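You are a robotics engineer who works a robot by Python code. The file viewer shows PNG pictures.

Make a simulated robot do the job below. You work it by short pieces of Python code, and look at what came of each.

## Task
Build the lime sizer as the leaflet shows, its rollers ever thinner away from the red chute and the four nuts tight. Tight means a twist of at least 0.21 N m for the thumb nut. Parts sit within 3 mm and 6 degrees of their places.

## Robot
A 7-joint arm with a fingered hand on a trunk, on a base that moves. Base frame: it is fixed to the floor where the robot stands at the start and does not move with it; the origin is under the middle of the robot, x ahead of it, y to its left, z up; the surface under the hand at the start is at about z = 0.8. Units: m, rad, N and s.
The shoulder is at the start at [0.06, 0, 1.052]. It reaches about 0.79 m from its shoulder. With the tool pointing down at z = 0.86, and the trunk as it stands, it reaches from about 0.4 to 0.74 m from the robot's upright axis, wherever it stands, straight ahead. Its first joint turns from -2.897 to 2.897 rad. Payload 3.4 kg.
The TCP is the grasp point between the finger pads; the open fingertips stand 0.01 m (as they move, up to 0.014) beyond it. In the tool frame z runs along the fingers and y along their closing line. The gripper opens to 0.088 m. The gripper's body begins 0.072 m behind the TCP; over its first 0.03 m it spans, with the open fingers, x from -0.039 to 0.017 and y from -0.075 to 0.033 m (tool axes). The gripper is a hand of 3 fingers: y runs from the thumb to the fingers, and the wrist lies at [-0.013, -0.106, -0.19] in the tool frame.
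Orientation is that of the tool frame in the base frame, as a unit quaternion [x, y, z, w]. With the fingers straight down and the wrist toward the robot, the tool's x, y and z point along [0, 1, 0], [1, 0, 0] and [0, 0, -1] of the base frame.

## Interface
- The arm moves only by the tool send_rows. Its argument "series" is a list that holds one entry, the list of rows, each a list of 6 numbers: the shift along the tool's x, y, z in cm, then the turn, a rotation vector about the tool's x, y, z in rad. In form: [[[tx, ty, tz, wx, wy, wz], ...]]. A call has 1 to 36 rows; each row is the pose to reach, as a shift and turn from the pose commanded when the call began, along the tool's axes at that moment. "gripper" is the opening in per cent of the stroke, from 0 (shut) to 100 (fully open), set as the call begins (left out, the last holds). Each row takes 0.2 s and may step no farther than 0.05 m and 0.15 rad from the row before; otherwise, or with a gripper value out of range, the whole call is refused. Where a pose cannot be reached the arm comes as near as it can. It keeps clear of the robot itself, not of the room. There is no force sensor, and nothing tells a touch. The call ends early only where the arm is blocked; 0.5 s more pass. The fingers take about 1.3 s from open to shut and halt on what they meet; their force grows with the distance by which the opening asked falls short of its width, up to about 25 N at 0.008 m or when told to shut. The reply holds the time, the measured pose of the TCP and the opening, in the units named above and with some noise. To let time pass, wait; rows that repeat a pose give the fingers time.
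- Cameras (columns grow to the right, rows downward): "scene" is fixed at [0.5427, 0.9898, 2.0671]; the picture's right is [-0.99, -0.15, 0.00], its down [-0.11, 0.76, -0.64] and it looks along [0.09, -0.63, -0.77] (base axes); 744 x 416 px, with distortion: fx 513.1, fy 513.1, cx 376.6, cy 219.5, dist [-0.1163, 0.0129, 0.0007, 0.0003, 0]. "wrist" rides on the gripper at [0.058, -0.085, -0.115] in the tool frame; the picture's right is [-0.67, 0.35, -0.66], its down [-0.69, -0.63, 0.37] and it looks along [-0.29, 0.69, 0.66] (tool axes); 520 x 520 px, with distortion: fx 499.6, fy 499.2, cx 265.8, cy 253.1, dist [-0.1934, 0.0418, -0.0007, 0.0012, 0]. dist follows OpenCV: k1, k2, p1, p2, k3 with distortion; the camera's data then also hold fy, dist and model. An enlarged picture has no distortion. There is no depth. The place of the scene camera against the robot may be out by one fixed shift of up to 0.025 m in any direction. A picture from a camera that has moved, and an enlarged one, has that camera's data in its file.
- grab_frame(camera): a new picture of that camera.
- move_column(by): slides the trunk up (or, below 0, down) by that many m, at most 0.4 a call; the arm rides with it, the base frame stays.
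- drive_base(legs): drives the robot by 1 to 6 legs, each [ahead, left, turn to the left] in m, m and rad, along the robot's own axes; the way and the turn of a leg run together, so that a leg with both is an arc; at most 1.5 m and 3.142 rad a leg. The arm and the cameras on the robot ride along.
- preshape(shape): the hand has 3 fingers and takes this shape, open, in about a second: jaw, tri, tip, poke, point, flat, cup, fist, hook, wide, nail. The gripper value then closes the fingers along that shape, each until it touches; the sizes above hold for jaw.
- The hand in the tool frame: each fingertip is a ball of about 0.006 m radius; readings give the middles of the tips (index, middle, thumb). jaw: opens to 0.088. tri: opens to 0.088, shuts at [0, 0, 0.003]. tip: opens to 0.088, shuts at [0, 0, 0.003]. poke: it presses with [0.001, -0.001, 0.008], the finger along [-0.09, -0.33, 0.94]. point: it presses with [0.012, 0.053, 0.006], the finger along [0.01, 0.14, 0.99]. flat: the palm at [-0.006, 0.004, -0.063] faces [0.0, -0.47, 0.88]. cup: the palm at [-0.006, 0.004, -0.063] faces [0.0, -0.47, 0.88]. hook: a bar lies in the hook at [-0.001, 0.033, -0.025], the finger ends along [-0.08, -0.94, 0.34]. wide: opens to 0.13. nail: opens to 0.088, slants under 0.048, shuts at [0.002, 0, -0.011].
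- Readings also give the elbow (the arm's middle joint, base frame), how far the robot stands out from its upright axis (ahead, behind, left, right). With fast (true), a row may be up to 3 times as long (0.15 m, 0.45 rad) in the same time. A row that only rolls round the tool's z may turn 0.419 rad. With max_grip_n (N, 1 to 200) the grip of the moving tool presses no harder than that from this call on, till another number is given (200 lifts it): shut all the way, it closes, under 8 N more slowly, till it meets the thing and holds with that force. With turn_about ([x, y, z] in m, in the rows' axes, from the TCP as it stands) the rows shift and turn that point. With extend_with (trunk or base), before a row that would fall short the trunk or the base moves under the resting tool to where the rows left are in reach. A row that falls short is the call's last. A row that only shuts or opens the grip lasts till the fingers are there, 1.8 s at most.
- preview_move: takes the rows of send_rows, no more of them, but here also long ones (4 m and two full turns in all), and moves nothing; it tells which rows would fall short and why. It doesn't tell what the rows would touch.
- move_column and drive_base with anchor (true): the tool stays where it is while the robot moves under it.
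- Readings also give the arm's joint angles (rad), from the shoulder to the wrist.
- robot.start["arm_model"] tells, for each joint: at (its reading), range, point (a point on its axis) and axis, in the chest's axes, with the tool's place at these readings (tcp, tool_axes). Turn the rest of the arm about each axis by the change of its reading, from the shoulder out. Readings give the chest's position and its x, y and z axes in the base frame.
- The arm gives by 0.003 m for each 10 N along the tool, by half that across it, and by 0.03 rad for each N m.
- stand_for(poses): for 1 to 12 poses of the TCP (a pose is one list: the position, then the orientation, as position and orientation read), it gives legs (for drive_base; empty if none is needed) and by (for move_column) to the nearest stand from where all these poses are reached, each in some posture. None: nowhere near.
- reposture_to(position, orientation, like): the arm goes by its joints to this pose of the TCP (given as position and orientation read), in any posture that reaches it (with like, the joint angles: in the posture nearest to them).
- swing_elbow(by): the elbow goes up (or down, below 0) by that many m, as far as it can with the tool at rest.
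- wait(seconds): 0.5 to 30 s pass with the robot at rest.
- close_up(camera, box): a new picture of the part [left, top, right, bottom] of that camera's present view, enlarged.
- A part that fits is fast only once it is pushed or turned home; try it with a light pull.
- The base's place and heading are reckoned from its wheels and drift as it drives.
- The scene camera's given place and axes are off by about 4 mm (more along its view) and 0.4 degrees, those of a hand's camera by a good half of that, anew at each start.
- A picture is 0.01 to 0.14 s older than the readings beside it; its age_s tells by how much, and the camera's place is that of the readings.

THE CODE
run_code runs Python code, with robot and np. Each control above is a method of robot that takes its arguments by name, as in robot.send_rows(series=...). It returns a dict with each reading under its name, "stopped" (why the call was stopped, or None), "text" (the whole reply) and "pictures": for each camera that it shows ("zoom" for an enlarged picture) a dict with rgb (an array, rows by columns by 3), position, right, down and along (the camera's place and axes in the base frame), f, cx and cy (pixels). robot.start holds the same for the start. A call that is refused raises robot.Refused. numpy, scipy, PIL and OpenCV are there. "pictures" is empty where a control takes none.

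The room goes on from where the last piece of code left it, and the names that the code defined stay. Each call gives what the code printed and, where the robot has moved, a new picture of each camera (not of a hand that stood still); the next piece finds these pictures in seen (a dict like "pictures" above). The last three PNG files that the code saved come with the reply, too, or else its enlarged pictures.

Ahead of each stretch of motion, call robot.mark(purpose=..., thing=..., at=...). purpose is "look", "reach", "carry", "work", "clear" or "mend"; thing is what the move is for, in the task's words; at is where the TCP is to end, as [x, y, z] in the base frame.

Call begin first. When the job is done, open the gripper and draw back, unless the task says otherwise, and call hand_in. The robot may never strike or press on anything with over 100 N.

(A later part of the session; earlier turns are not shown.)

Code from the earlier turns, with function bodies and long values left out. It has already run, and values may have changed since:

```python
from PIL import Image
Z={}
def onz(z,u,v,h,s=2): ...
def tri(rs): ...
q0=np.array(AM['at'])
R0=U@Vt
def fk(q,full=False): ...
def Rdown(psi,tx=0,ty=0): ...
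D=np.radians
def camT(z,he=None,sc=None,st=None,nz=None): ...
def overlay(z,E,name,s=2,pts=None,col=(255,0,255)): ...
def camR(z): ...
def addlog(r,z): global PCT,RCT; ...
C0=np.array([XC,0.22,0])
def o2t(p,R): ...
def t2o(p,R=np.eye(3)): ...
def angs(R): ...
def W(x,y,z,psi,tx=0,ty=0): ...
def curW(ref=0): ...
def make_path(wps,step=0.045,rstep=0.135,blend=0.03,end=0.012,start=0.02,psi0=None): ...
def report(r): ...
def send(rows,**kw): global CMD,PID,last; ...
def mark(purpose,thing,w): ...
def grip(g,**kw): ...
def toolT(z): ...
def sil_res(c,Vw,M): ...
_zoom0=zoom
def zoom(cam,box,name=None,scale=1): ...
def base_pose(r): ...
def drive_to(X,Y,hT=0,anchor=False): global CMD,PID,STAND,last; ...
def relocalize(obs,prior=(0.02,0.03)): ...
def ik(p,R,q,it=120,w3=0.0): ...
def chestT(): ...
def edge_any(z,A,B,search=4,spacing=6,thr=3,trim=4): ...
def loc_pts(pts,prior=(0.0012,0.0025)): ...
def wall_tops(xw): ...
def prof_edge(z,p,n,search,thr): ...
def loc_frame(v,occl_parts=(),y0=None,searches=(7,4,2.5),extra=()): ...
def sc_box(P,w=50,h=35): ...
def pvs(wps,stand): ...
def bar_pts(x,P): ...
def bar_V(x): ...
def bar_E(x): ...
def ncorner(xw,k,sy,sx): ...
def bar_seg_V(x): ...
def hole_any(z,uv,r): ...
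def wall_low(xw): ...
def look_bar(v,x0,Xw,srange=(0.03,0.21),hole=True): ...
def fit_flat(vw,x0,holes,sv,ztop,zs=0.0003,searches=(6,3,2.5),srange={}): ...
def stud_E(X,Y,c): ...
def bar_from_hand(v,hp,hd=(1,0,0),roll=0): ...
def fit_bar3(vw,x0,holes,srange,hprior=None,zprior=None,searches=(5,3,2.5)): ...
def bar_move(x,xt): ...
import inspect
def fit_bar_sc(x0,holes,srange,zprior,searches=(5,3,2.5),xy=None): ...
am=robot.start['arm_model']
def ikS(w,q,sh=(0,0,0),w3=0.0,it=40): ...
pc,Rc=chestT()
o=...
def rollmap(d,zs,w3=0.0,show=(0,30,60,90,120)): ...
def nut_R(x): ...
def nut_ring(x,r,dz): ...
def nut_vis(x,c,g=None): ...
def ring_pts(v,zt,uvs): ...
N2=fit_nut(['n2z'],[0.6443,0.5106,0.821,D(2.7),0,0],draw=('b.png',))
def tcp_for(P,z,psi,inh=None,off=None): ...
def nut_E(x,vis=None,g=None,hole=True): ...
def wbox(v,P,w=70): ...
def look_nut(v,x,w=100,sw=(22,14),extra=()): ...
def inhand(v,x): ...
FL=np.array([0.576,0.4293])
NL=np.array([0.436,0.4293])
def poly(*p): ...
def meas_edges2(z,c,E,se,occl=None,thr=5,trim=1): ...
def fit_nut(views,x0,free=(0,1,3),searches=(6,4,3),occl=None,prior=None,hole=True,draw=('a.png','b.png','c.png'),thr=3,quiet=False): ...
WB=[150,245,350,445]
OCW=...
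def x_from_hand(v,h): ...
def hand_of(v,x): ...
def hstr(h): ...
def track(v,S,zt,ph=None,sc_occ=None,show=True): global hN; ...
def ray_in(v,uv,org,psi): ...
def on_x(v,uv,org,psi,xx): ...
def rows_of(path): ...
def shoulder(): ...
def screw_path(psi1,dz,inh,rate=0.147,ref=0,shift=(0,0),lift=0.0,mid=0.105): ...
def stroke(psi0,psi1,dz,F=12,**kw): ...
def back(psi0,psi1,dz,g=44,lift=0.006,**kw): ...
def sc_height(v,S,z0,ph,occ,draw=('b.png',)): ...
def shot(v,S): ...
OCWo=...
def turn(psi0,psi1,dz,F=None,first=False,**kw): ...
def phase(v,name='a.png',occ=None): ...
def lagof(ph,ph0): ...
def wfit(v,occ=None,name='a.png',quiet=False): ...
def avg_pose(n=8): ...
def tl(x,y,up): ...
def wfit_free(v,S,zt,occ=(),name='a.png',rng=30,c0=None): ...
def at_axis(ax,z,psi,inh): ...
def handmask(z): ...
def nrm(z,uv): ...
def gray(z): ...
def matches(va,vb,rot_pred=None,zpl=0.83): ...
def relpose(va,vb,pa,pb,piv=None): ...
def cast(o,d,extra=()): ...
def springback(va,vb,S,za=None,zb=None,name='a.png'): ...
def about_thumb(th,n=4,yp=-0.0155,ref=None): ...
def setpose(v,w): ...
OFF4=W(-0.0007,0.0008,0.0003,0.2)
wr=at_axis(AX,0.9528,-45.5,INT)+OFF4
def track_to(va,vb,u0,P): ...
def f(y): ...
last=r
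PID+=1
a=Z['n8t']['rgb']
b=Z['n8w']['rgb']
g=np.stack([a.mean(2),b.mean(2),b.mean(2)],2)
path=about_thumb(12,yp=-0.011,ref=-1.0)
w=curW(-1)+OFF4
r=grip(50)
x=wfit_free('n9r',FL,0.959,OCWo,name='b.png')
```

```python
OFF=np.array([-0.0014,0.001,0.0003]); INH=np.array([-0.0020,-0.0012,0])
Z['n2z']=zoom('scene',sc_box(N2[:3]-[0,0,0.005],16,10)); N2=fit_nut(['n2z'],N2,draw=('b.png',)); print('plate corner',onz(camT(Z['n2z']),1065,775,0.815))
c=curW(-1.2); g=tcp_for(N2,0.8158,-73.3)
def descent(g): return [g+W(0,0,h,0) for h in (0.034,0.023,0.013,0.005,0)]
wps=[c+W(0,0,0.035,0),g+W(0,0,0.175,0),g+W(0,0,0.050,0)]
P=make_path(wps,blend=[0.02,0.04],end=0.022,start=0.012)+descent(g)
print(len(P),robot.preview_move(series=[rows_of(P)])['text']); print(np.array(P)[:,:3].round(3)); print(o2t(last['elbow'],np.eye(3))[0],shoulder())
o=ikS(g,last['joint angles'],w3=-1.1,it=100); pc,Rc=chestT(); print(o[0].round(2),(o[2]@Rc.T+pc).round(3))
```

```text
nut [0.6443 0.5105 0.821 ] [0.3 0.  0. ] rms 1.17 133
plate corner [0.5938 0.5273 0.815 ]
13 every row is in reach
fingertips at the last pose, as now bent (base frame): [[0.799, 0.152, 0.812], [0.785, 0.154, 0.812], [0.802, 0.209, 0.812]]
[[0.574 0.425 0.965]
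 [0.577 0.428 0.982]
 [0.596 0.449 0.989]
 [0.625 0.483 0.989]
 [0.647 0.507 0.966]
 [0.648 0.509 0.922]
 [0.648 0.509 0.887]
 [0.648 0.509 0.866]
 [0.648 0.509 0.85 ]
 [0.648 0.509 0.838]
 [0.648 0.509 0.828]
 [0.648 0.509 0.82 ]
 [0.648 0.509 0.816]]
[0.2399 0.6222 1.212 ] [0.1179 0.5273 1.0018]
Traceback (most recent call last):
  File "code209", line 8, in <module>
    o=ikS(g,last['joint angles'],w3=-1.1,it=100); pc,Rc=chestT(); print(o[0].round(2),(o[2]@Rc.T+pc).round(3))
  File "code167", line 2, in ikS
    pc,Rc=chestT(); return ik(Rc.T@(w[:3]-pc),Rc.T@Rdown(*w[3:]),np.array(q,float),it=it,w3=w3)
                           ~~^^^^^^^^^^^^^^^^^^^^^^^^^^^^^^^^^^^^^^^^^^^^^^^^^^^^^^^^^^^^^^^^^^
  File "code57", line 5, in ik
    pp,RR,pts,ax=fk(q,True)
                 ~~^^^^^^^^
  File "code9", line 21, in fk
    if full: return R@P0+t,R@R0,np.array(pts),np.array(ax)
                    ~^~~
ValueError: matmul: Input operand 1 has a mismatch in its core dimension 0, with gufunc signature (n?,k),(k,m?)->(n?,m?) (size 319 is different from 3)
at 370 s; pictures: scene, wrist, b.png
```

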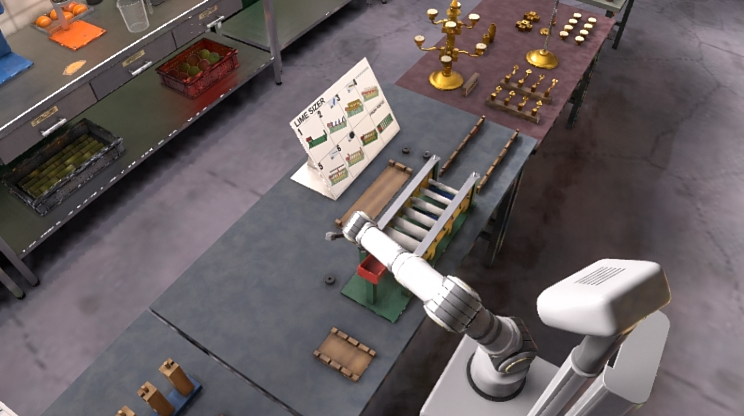

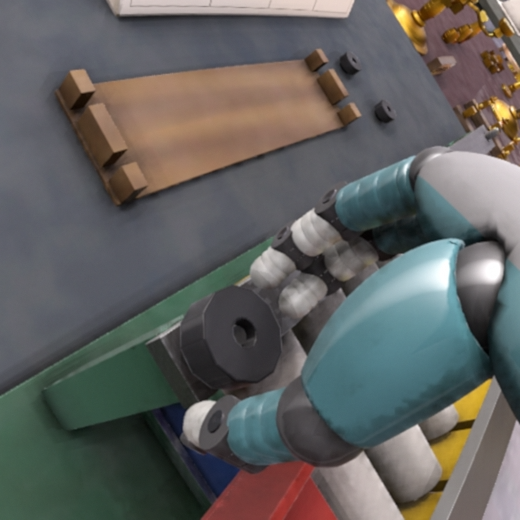

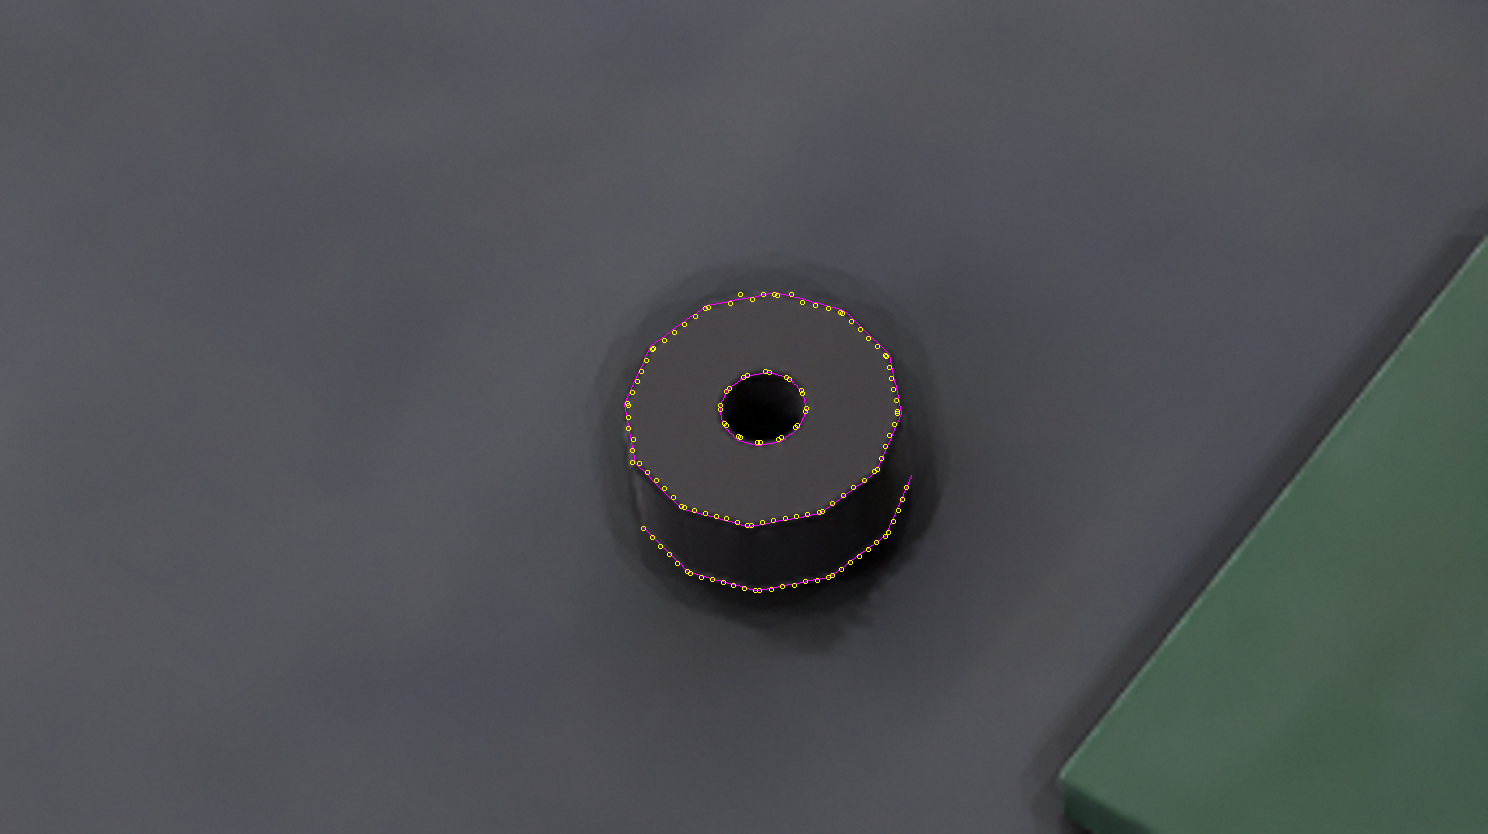

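```python
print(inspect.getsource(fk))
import types
def gl(f): 
    names=set(f.__code__.co_names)
    for k in f.__code__.co_consts:
        if isinstance(k,types.CodeType): names|=set(k.co_names)
    return {n for n in names if n in globals() and not isinstance(globals()[n],(types.FunctionType,types.ModuleType,type))}
for f_ in (fk,ik,camT,toolT,o2t,t2o,angs,curW,report,send,_zoom0,zoom,addlog,drive_to,base_pose,relocalize,loc_pts,loc_frame,edge_any,sil_res,prof_edge,bar_E,bar_pts,bar_V,wall_tops,ncorner,stud_E,tri,sc_box,pvs,mark,camR):
    print(f_.__name__,gl(f_))
```

```text
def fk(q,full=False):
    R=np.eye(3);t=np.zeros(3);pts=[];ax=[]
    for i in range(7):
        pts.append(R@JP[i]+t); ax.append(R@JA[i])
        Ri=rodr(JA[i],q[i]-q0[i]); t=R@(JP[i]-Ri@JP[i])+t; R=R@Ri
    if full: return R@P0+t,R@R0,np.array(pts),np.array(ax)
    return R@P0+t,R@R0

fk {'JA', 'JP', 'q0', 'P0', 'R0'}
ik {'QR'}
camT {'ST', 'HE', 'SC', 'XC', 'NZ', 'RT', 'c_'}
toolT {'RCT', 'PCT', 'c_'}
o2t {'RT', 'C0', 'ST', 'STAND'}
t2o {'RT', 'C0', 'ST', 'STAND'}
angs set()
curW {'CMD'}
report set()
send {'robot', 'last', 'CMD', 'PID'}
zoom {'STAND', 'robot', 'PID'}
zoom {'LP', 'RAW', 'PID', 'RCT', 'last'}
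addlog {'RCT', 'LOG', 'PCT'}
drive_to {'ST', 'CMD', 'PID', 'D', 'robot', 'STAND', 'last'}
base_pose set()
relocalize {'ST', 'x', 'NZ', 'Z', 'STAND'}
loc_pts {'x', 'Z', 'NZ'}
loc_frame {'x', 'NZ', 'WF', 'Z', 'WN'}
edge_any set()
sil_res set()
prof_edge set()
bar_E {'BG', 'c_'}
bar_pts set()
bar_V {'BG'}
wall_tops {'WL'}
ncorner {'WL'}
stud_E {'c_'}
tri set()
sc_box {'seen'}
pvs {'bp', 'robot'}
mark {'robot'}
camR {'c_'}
at 370 s; pictures: none, as the robot has not moved
```

```python
P0=np.array(am['tcp']); print(q0,am['at'],R0,C0)
pc,Rc=chestT(); print(Rc@fk(np.array(last['joint angles']))[0]+pc,curW(-1.2)[:3])
for w3 in (-1.2,-0.6):
    o=ikS(g,last['joint angles'],w3=w3,it=100); PT=o[2]@Rc.T+pc; print(o[0].round(2),PT[3:].round(3))
    S_=np.linspace(PT[4],PT[5],30); print('forearm axis to chute',min(np.linalg.norm(S_-k,axis=1).min() for k in ([0.536,0.52,0.978],[0.476,0.52,0.978])))
```

```text
[ 0.0712 -0.6137 -0.5335  2.2658  0.0688  0.872  -0.6355] [0.07121, -0.61366, -0.53355, 2.26579, 0.06877, 0.87197, -0.63547] [[-0.0001  1.     -0.0008]
 [ 1.      0.0001  0.0002]
 [ 0.0002 -0.0008 -1.    ]] [0.506 0.22  0.   ]
[0.5737 0.424  0.9526] [0.574  0.425  0.9528]
[-0.82  1.25 -1.2   1.32  0.54  0.97  1.17] [[0.312 0.69  1.072]
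 [0.416 0.682 1.06 ]
 [0.605 0.607 1.005]
 [0.618 0.566 0.949]]
forearm axis to chute 0.11183793216128032
[-0.54  0.93 -0.6   1.32 -0.21  0.91  1.58] [[0.321 0.628 1.134]
 [0.424 0.632 1.11 ]
 [0.605 0.607 1.005]
 [0.618 0.566 0.949]]
forearm axis to chute 0.10865577924350744
at 370 s; pictures: none, as the robot has not moved
```

```python
c=curW(-1.2); g=tcp_for(N2,0.8158,-74.5)
wps=[c+W(0,0,0.035,0),g+W(0,0,0.175,0),g+W(0,0,0.050,0)]
P=make_path(wps,blend=[0.02,0.04],end=0.022,start=0.012)+descent(g)
mark('reach','second thumb nut',g)
r=send(rows_of(P),gripper=58)
Z['g2']=zoom('wrist',WB); Z['g2s']=zoom('scene',sc_box([0.61,0.47,0.88],50,32))
x=wfit_free('g2',N2[:2],0.821,OCWo); print(hstr(hand_of('g2',x)))
Image.fromarray(Z['g2s']['rgb']).resize((1488,834),Image.LANCZOS).save('b.png')
```

```text
t 372.9 stopped None meas [0.6465 0.5093 0.8154] [-74.45  -0.24  -0.09] cmd [0.648  0.5089 0.8155] [-74.5   0.    0. ] gap 0.0502 q [-0.714, 1.08, -0.932, 1.312, 0.18, 0.927, 1.377] trunk 0.115
cam in tool [ 0.0584 -0.0868 -0.1144] [ 0.001  -0.0041 -0.0042]
g2 [0.6457 0.5108 0.8203] world phase mod 30 1.1 score 0.076
in hand [-0.8 -1.1 -5.8] axis [-0.1  0. ] phase 14.7
at 373 s; pictures: scene, wrist, a.png, b.png
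```

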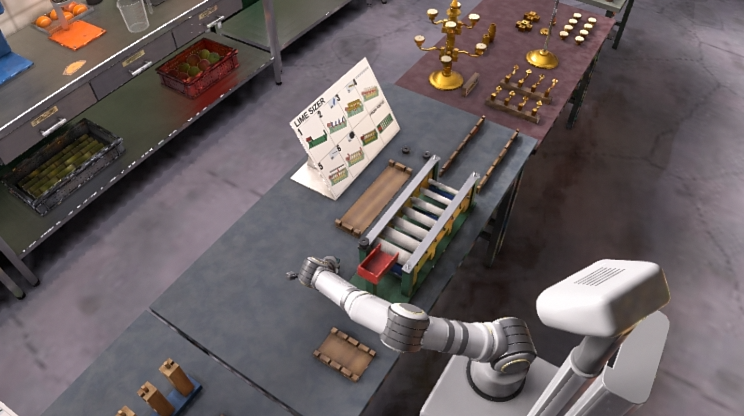

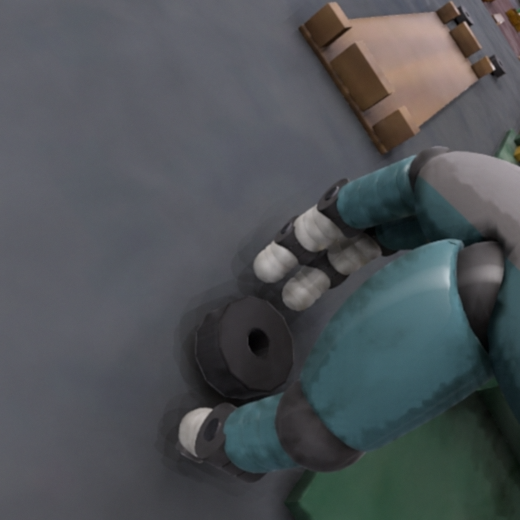

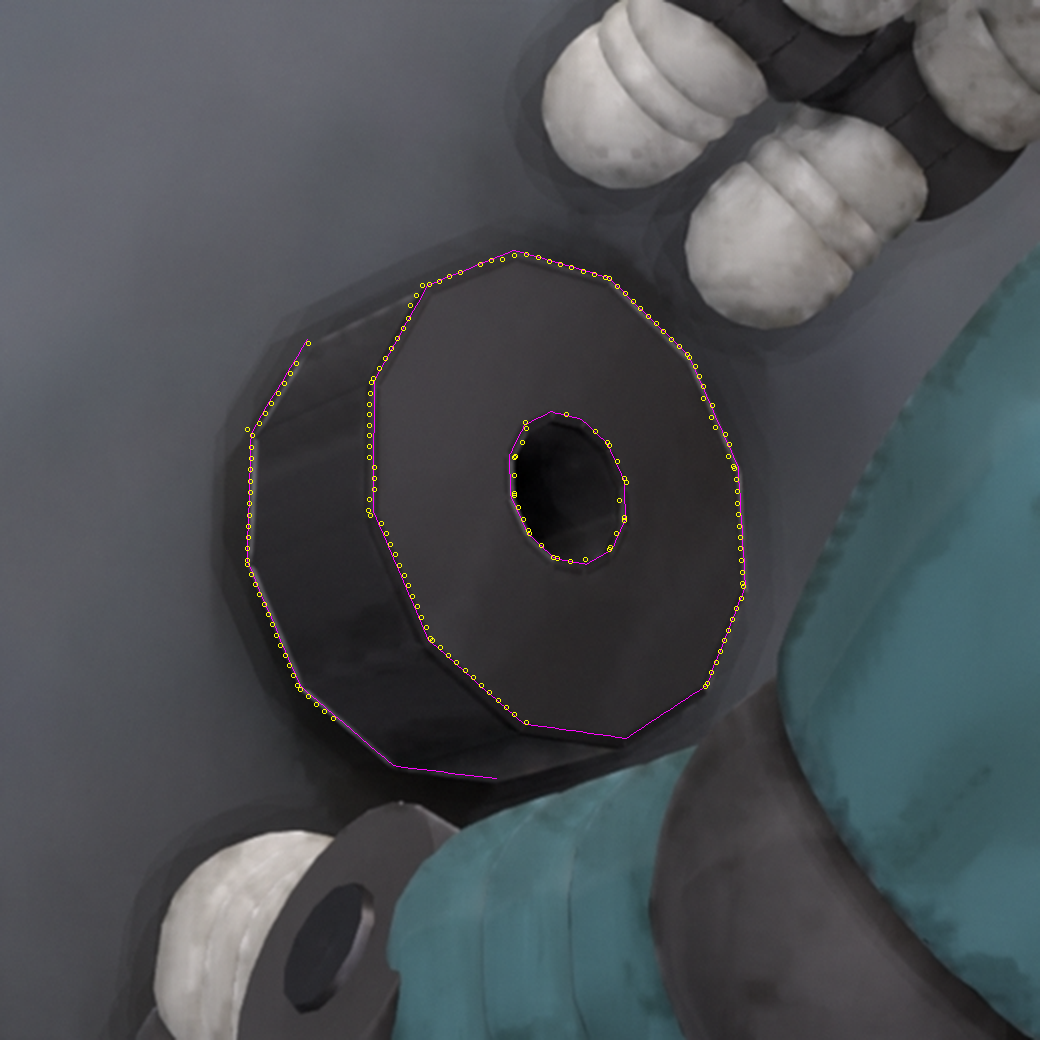

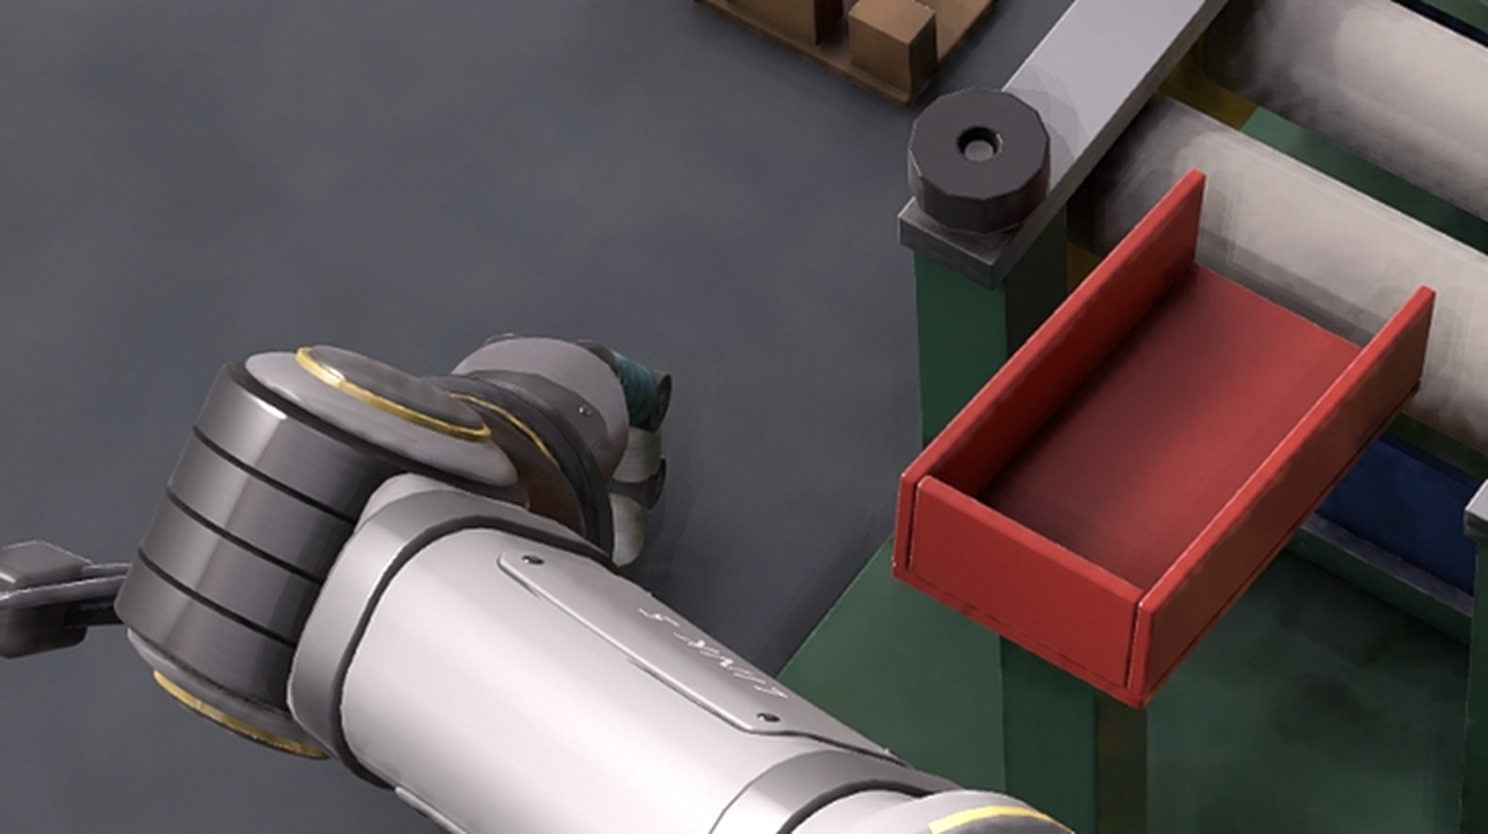

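```python
r=grip(0,max_grip_n=12); Z['c2']=zoom('wrist',WB)
x=wfit_free('c2',N2[:2],0.821,OCW); h2=hand_of('c2',x); print(hstr(h2))
c=curW(-1.3); t=tcp_for(NL,0.988,84,inh=h2[0])
wps=[c+W(0,0,0.21,8),W(0.50,0.455,1.03,25),t+W(0,0,0.025,-12),t]
P=make_path(wps,blend=[0.04,0.06,0.02],start=0.008,end=0.01)
print(len(P),robot.preview_move(series=[rows_of(P)])['text'])
for w in P[::2]: print(w[:3].round(3),round(np.degrees(w[3])))
P2=P[3::4]+[t]+[tcp_for(NL,0.955,p_) for p_ in range(84,-171,-12)]
print(len(P2),robot.preview_move(series=[rows_of(P2)])['text'])
```

```text
t 374.9 stopped None meas [0.6471 0.5092 0.8151] [-74.34  -0.24  -0.1 ] cmd [0.648  0.5089 0.8155] [-74.5   0.    0. ] gap 0.021 q [-0.712, 1.082, -0.93, 1.309, 0.18, 0.927, 1.377] trunk 0.115
cam in tool [ 0.0585 -0.0866 -0.1144] [ 0.     -0.0036 -0.003 ]
c2 [0.6451 0.5109 0.8201] world phase mod 30 2.7 score 0.078
in hand [-1.8 -1.5 -5.9] axis [-0.1  0. ] phase 13.2
29 every row is in reach
fingertips at the last pose, as now bent (base frame): [[0.576, 0.216, 0.985], [0.589, 0.209, 0.985], [0.563, 0.183, 0.986]]
[0.648 0.509 0.823] -74
[0.648 0.509 0.855] -73
[0.648 0.509 0.93 ] -70
[0.645 0.508 1.016] -65
[0.622 0.499 1.026] -50
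[0.598 0.491 1.027] -35
[0.574 0.482 1.028] -20
[0.549 0.473 1.028] -6
[0.525 0.464 1.029] 9
[0.502 0.456 1.029] 24
[0.481 0.448 1.025] 39
[0.461 0.44  1.019] 54
[0.44  0.432 1.014] 69
[0.436 0.43  0.997] 80
[0.436 0.43  0.988] 84
30 every row is in reach
fingertips at the last pose, as now bent (base frame): [[0.555, 0.194, 0.952], [0.558, 0.208, 0.952], [0.59, 0.191, 0.953]]
at 375 s; pictures: scene, wrist, a.png
```

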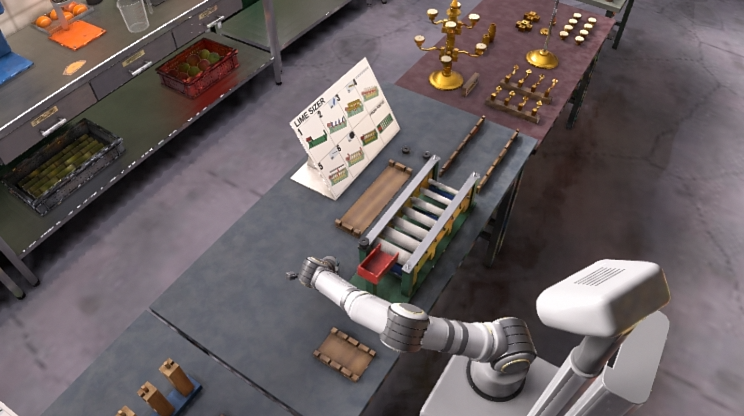

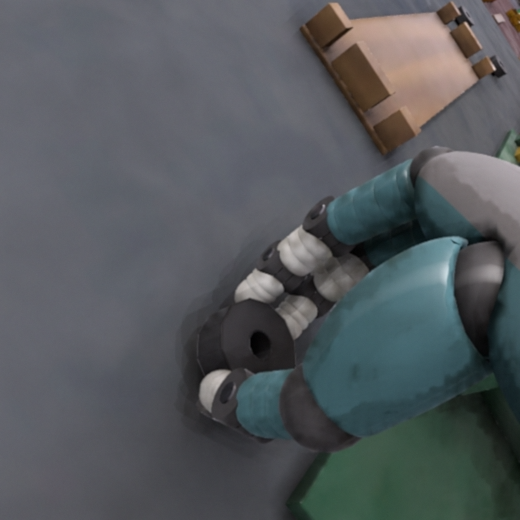

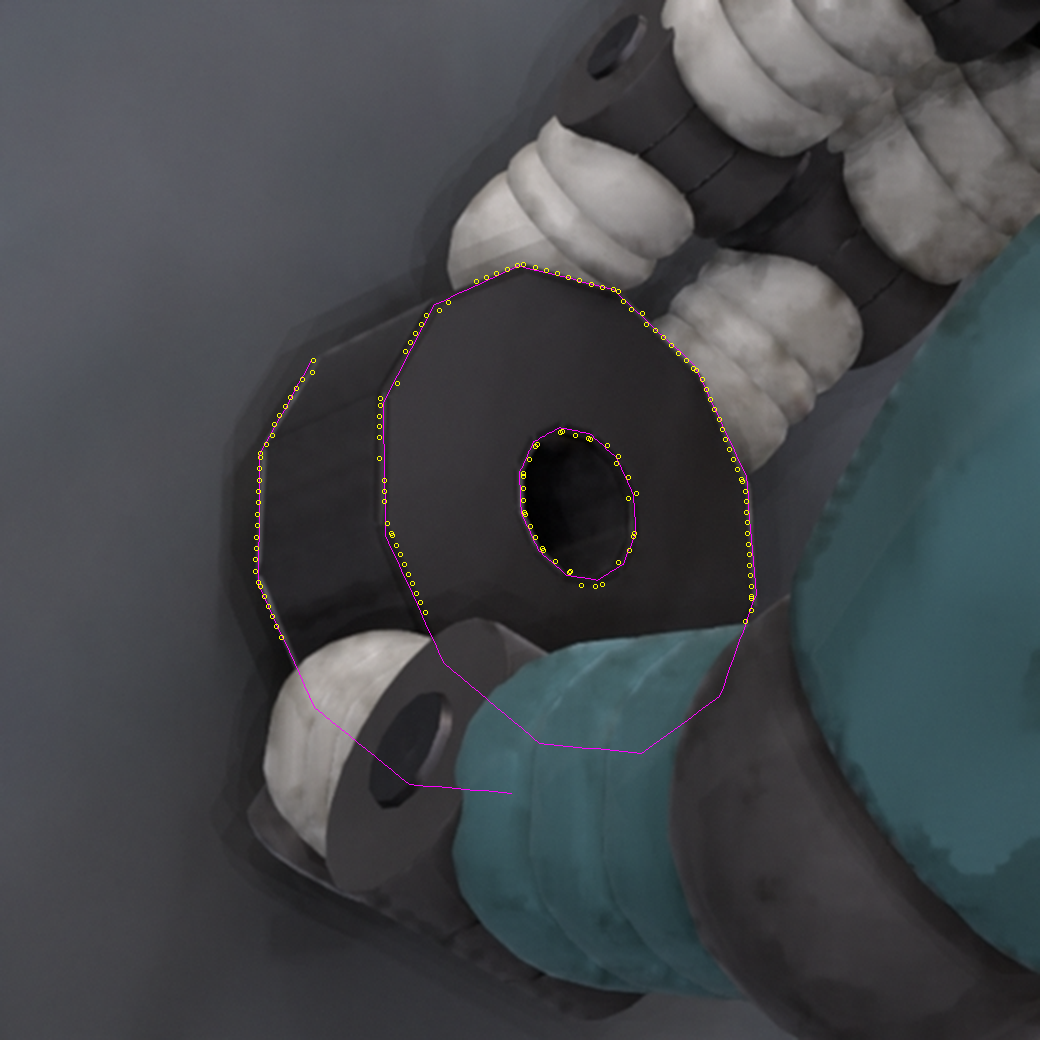

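```python
mark('carry','second thumb nut',t)
r=send(rows_of(P))
v='h2n'; Z[v]=zoom('wrist',[0,0,520,520]); Z[v+'w']=zoom('wrist',WB); Z[v+'z']=zoom('wrist',[120,230,380,490]); Z[v+'s']=zoom('scene',sc_box(np.r_[NL,0.98],28,18))
hN=h2; x=wfit(v+'w')
overlay(Z[v+'z'],nut_E(x,nut_vis(x,camT(Z[v+'z'])))+stud_E(*NL,camT(Z[v+'z'])),'a.png'); overlay(Z[v+'s'],nut_E(x,nut_vis(x,camT(Z[v+'s'])))+stud_E(*NL,camT(Z[v+'s'])),'b.png')
```

```text
t 381.3 stopped None meas [0.4351 0.4303 0.9879] [83.97  0.03  0.11] cmd [0.4358 0.43   0.9877] [84.  0.  0.] gap 0.0201 q [-1.438, -0.89, -1.468, 1.759, -0.244, 1.428, -1.442] trunk 0.115
cam in tool [ 0.0571 -0.0857 -0.115 ] [ 0.0019 -0.0005 -0.002 ]
h2nw in hand [-1.8 -1.3 -5.8] axis [ 0.1 -0. ] phase 15.8 world phase mod 30 8.3 score 0.119
at 381 s; pictures: scene, wrist, a.png, b.png
```

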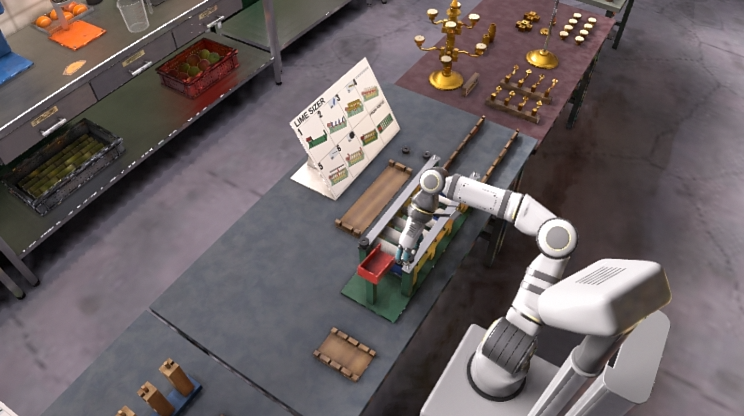

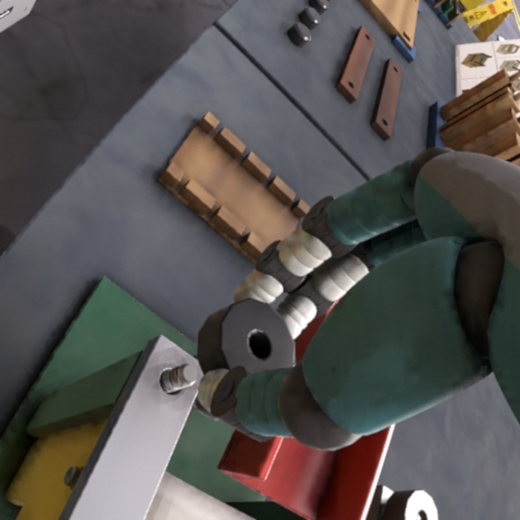

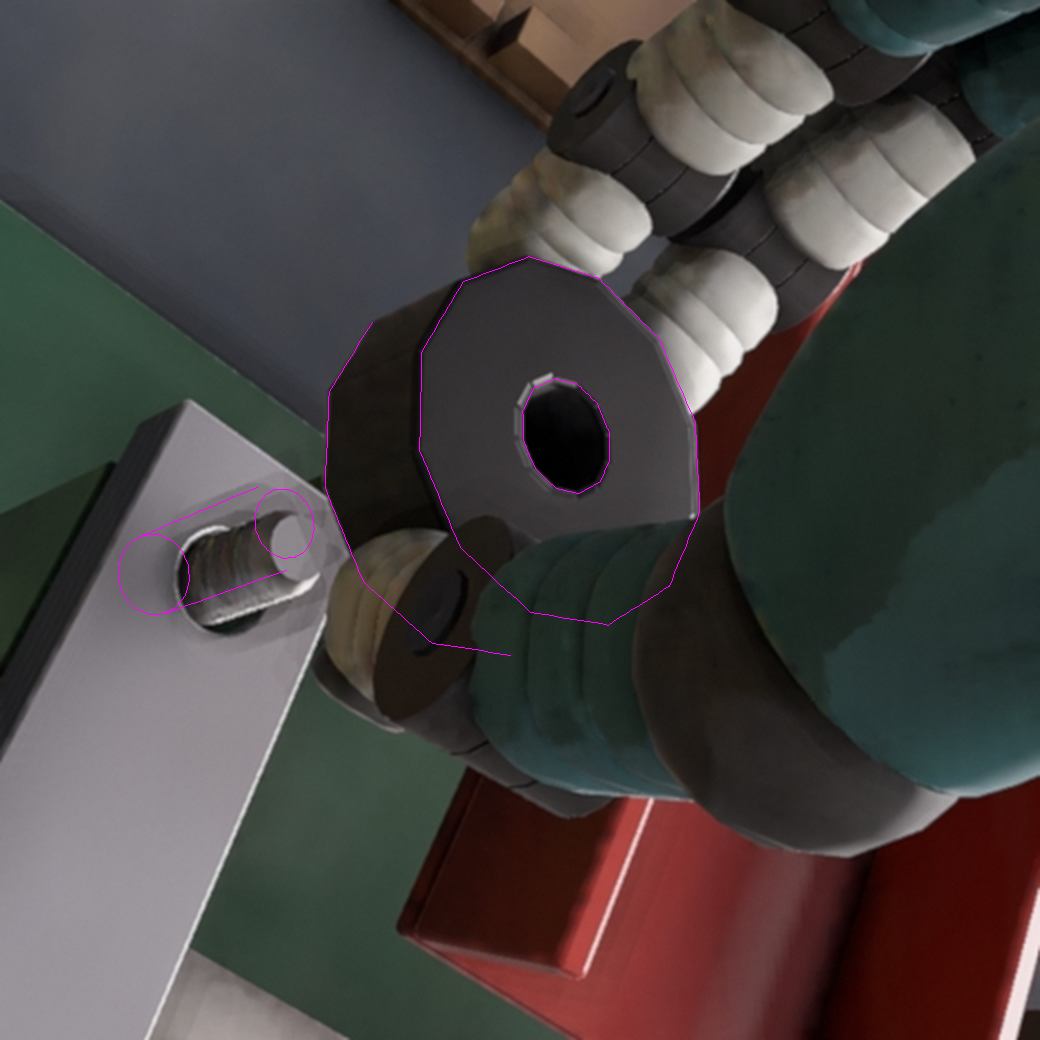

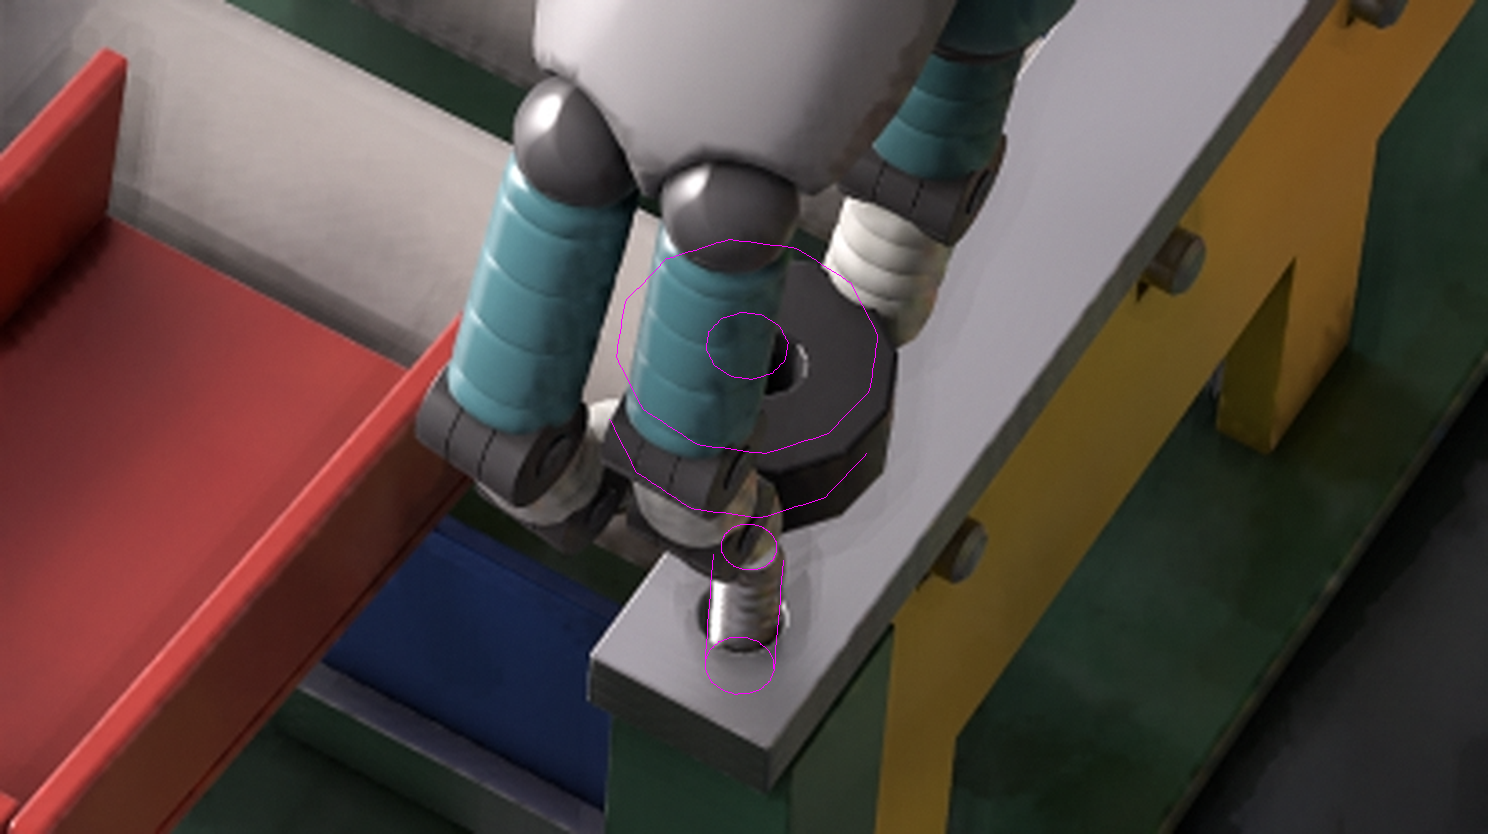

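```python
def centre_nut(v,S,uv,occs=None):
    global hN
    ut=hole_any(Z[v+'z'],uv,(29,34)); print(ut); loc_pts([(v+'z',np.r_[S,0.956],ut)])
    x=x_from_hand(v,hN); x[4:]=0; x=wfit(v+'w'); print('wrist only',x[:3])
    views=[v+'w']+([v+'s'] if occs is not None else [])
    x=fit_nut(views,x,free=range(6),occl={v+'w':OCW,v+'s':occs},searches=(8,5,3,3),prior=[0.001,0.001,0.001,0.3,0.03,0.03]); hN=hand_of(v,x); print(hstr(hN))
    B=x[:3]-nut_R(x)[:,2]*0.017; p,R=toolT(Z[v]); print('bottom',B,'minus stud',B[:2]-S,'tool-cmd',p-curW(angs(R)[0])[:3]); return x,B
xn,B=centre_nut('h2n',NL,(293,547),[poly((400,50),(800,150),(792,260),(768,400),(760,470),(785,500),(780,580),(400,600))])
```

```text
[297.4947 547.8757]
nz [-0.0021  0.0013 -0.      0.0001  0.0001  0.    ] res [-0.1 -0.2]
h2nw in hand [-1.8 -1.3 -5.8] axis [ 0.1 -0. ] phase 15.8 world phase mod 30 8.3 score 0.119
wrist only [0.436  0.4306 0.9937]
nut [0.4357 0.4306 0.994 ] [158.3  -1.    0.2] rms 0.82 190
in hand [-1.5 -1.4 -6. ] axis [0. 1.] phase 15.8
bottom [0.4356 0.4303 0.977 ] minus stud [-0.0004  0.001 ] tool-cmd [-0.0015  0.0022  0.0003]
at 381 s; pictures: a.png, b.png
```

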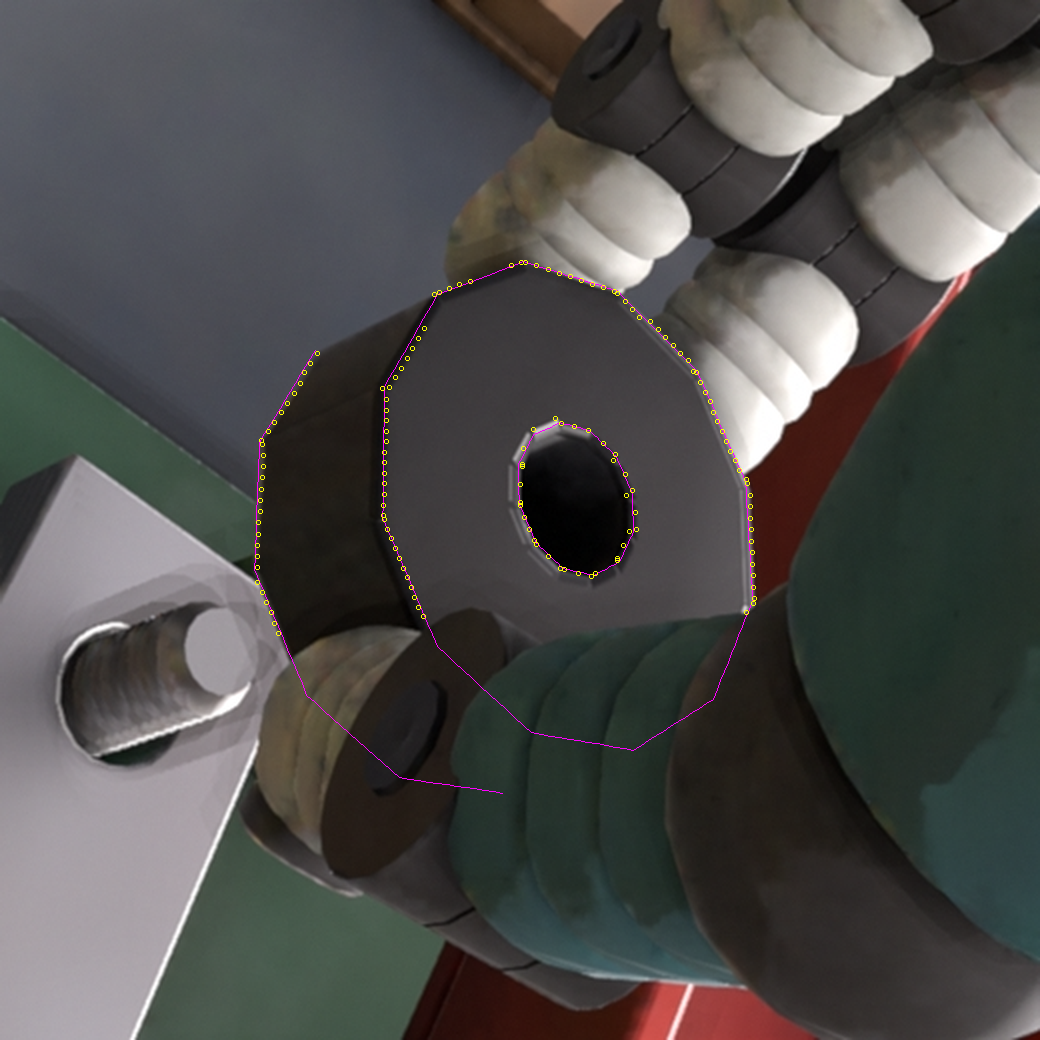

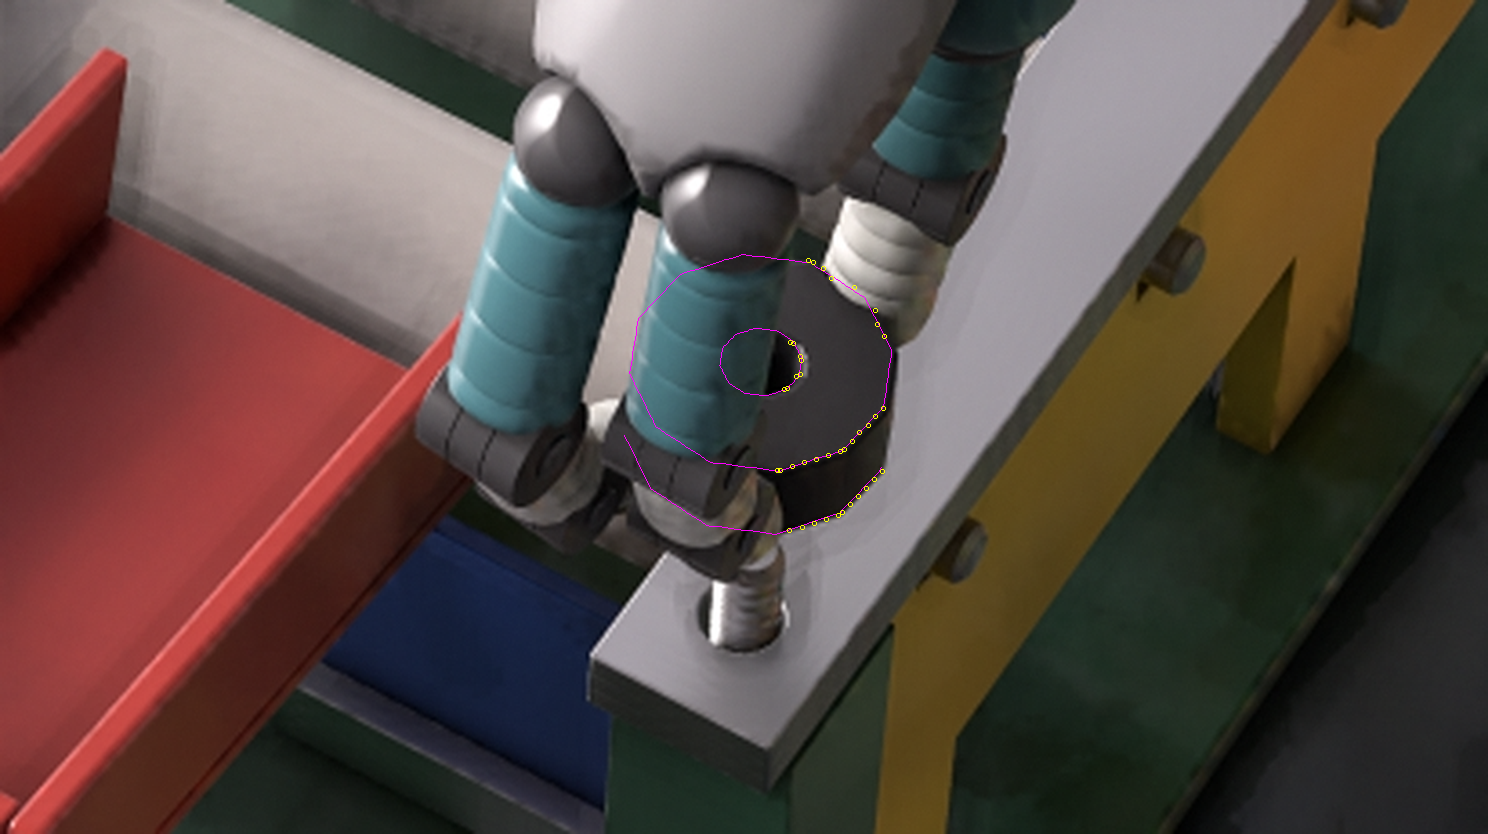

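```python
def put_on(S,xn,B,psi,tag,ztop=0.9622):
    c=curW(D(psi)); d=S-B[:2]; dz=0.9525-B[2]
    path=[c+W(*(d*0.7),dz*0.3,0),c+W(*d,dz*0.6,0),c+W(*d,dz*0.8,0),c+W(*d,dz*0.92,0),c+W(*d,dz,0)]
    r=send(rows_of(path)); Z[tag+'i']=zoom('wrist',WB); x=wfit(tag+'i',name='c.png'); h=hand_of(tag+'i',x); dev=np.linalg.norm(h[0]-hN[0]); print('moved in hand',round(dev*1000,1))
    if dev>0.0012: return False
    rest=ztop-(xn[2]+dz); c=curW(D(psi)); r=send(rows_of([c+W(0,0,rest*t_,0) for t_ in (0.45,0.8,1)])); shot(tag+'j',S); x=wfit(tag+'j'); return x
mark('carry','second thumb nut',tcp_for(NL,0.956,84))
x=put_on(NL,xn,B,84,'q2')
OCSN=[poly((350,50),(810,100),(800,260),(778,420),(770,520),(790,560),(810,600),(800,680),(700,760),(350,760))]
if x is not False:
    xs=sc_height('q2js',NL,0.963,np.degrees(x[3]),OCSN)
    P=screw_path(-144,-0.0008,hN[0],ref=84); print(len(P),robot.preview_move(series=[rows_of(P)])['text'])
```

```text
t 382.7 stopped None meas [0.4344 0.4285 0.9636] [84.08 -0.05  0.25] cmd [0.4362 0.429  0.9632] [84.  0.  0.] gap 0.0201 q [-1.438, -0.918, -1.51, 1.805, -0.274, 1.379, -1.466] trunk 0.115
cam in tool [ 0.059  -0.0858 -0.1145] [ 0.002   0.0003 -0.004 ]
q2i in hand [-1.8 -1.3 -5.8] axis [0.1 0.1] phase 15.9 world phase mod 30 8.4 score 0.119
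moved in hand 0.4
t 383.5 stopped None meas [0.436  0.4283 0.9555] [84.22 -0.05  0.25] cmd [0.4362 0.429  0.9559] [84.  0.  0.] gap 0.0197 q [-1.442, -0.925, -1.522, 1.815, -0.283, 1.363, -1.47] trunk 0.115
cam in tool [ 0.0597 -0.0846 -0.1161] [-0.0003  0.0018 -0.001 ]
q2j in hand [-1.6 -1.2 -6.2] axis [0.1 0.1] phase 15.8 world phase mod 30 8.4 score 0.118
nut [0.4356 0.4293 0.9636] [158.4   0.    0. ] rms 1.1 50
32 every row is in reach
fingertips at the last pose, as now bent (base frame): [[0.557, 0.186, 0.951], [0.555, 0.201, 0.951], [0.591, 0.197, 0.952]]
at 384 s; pictures: scene, wrist, c.png, a.png, b.png
```

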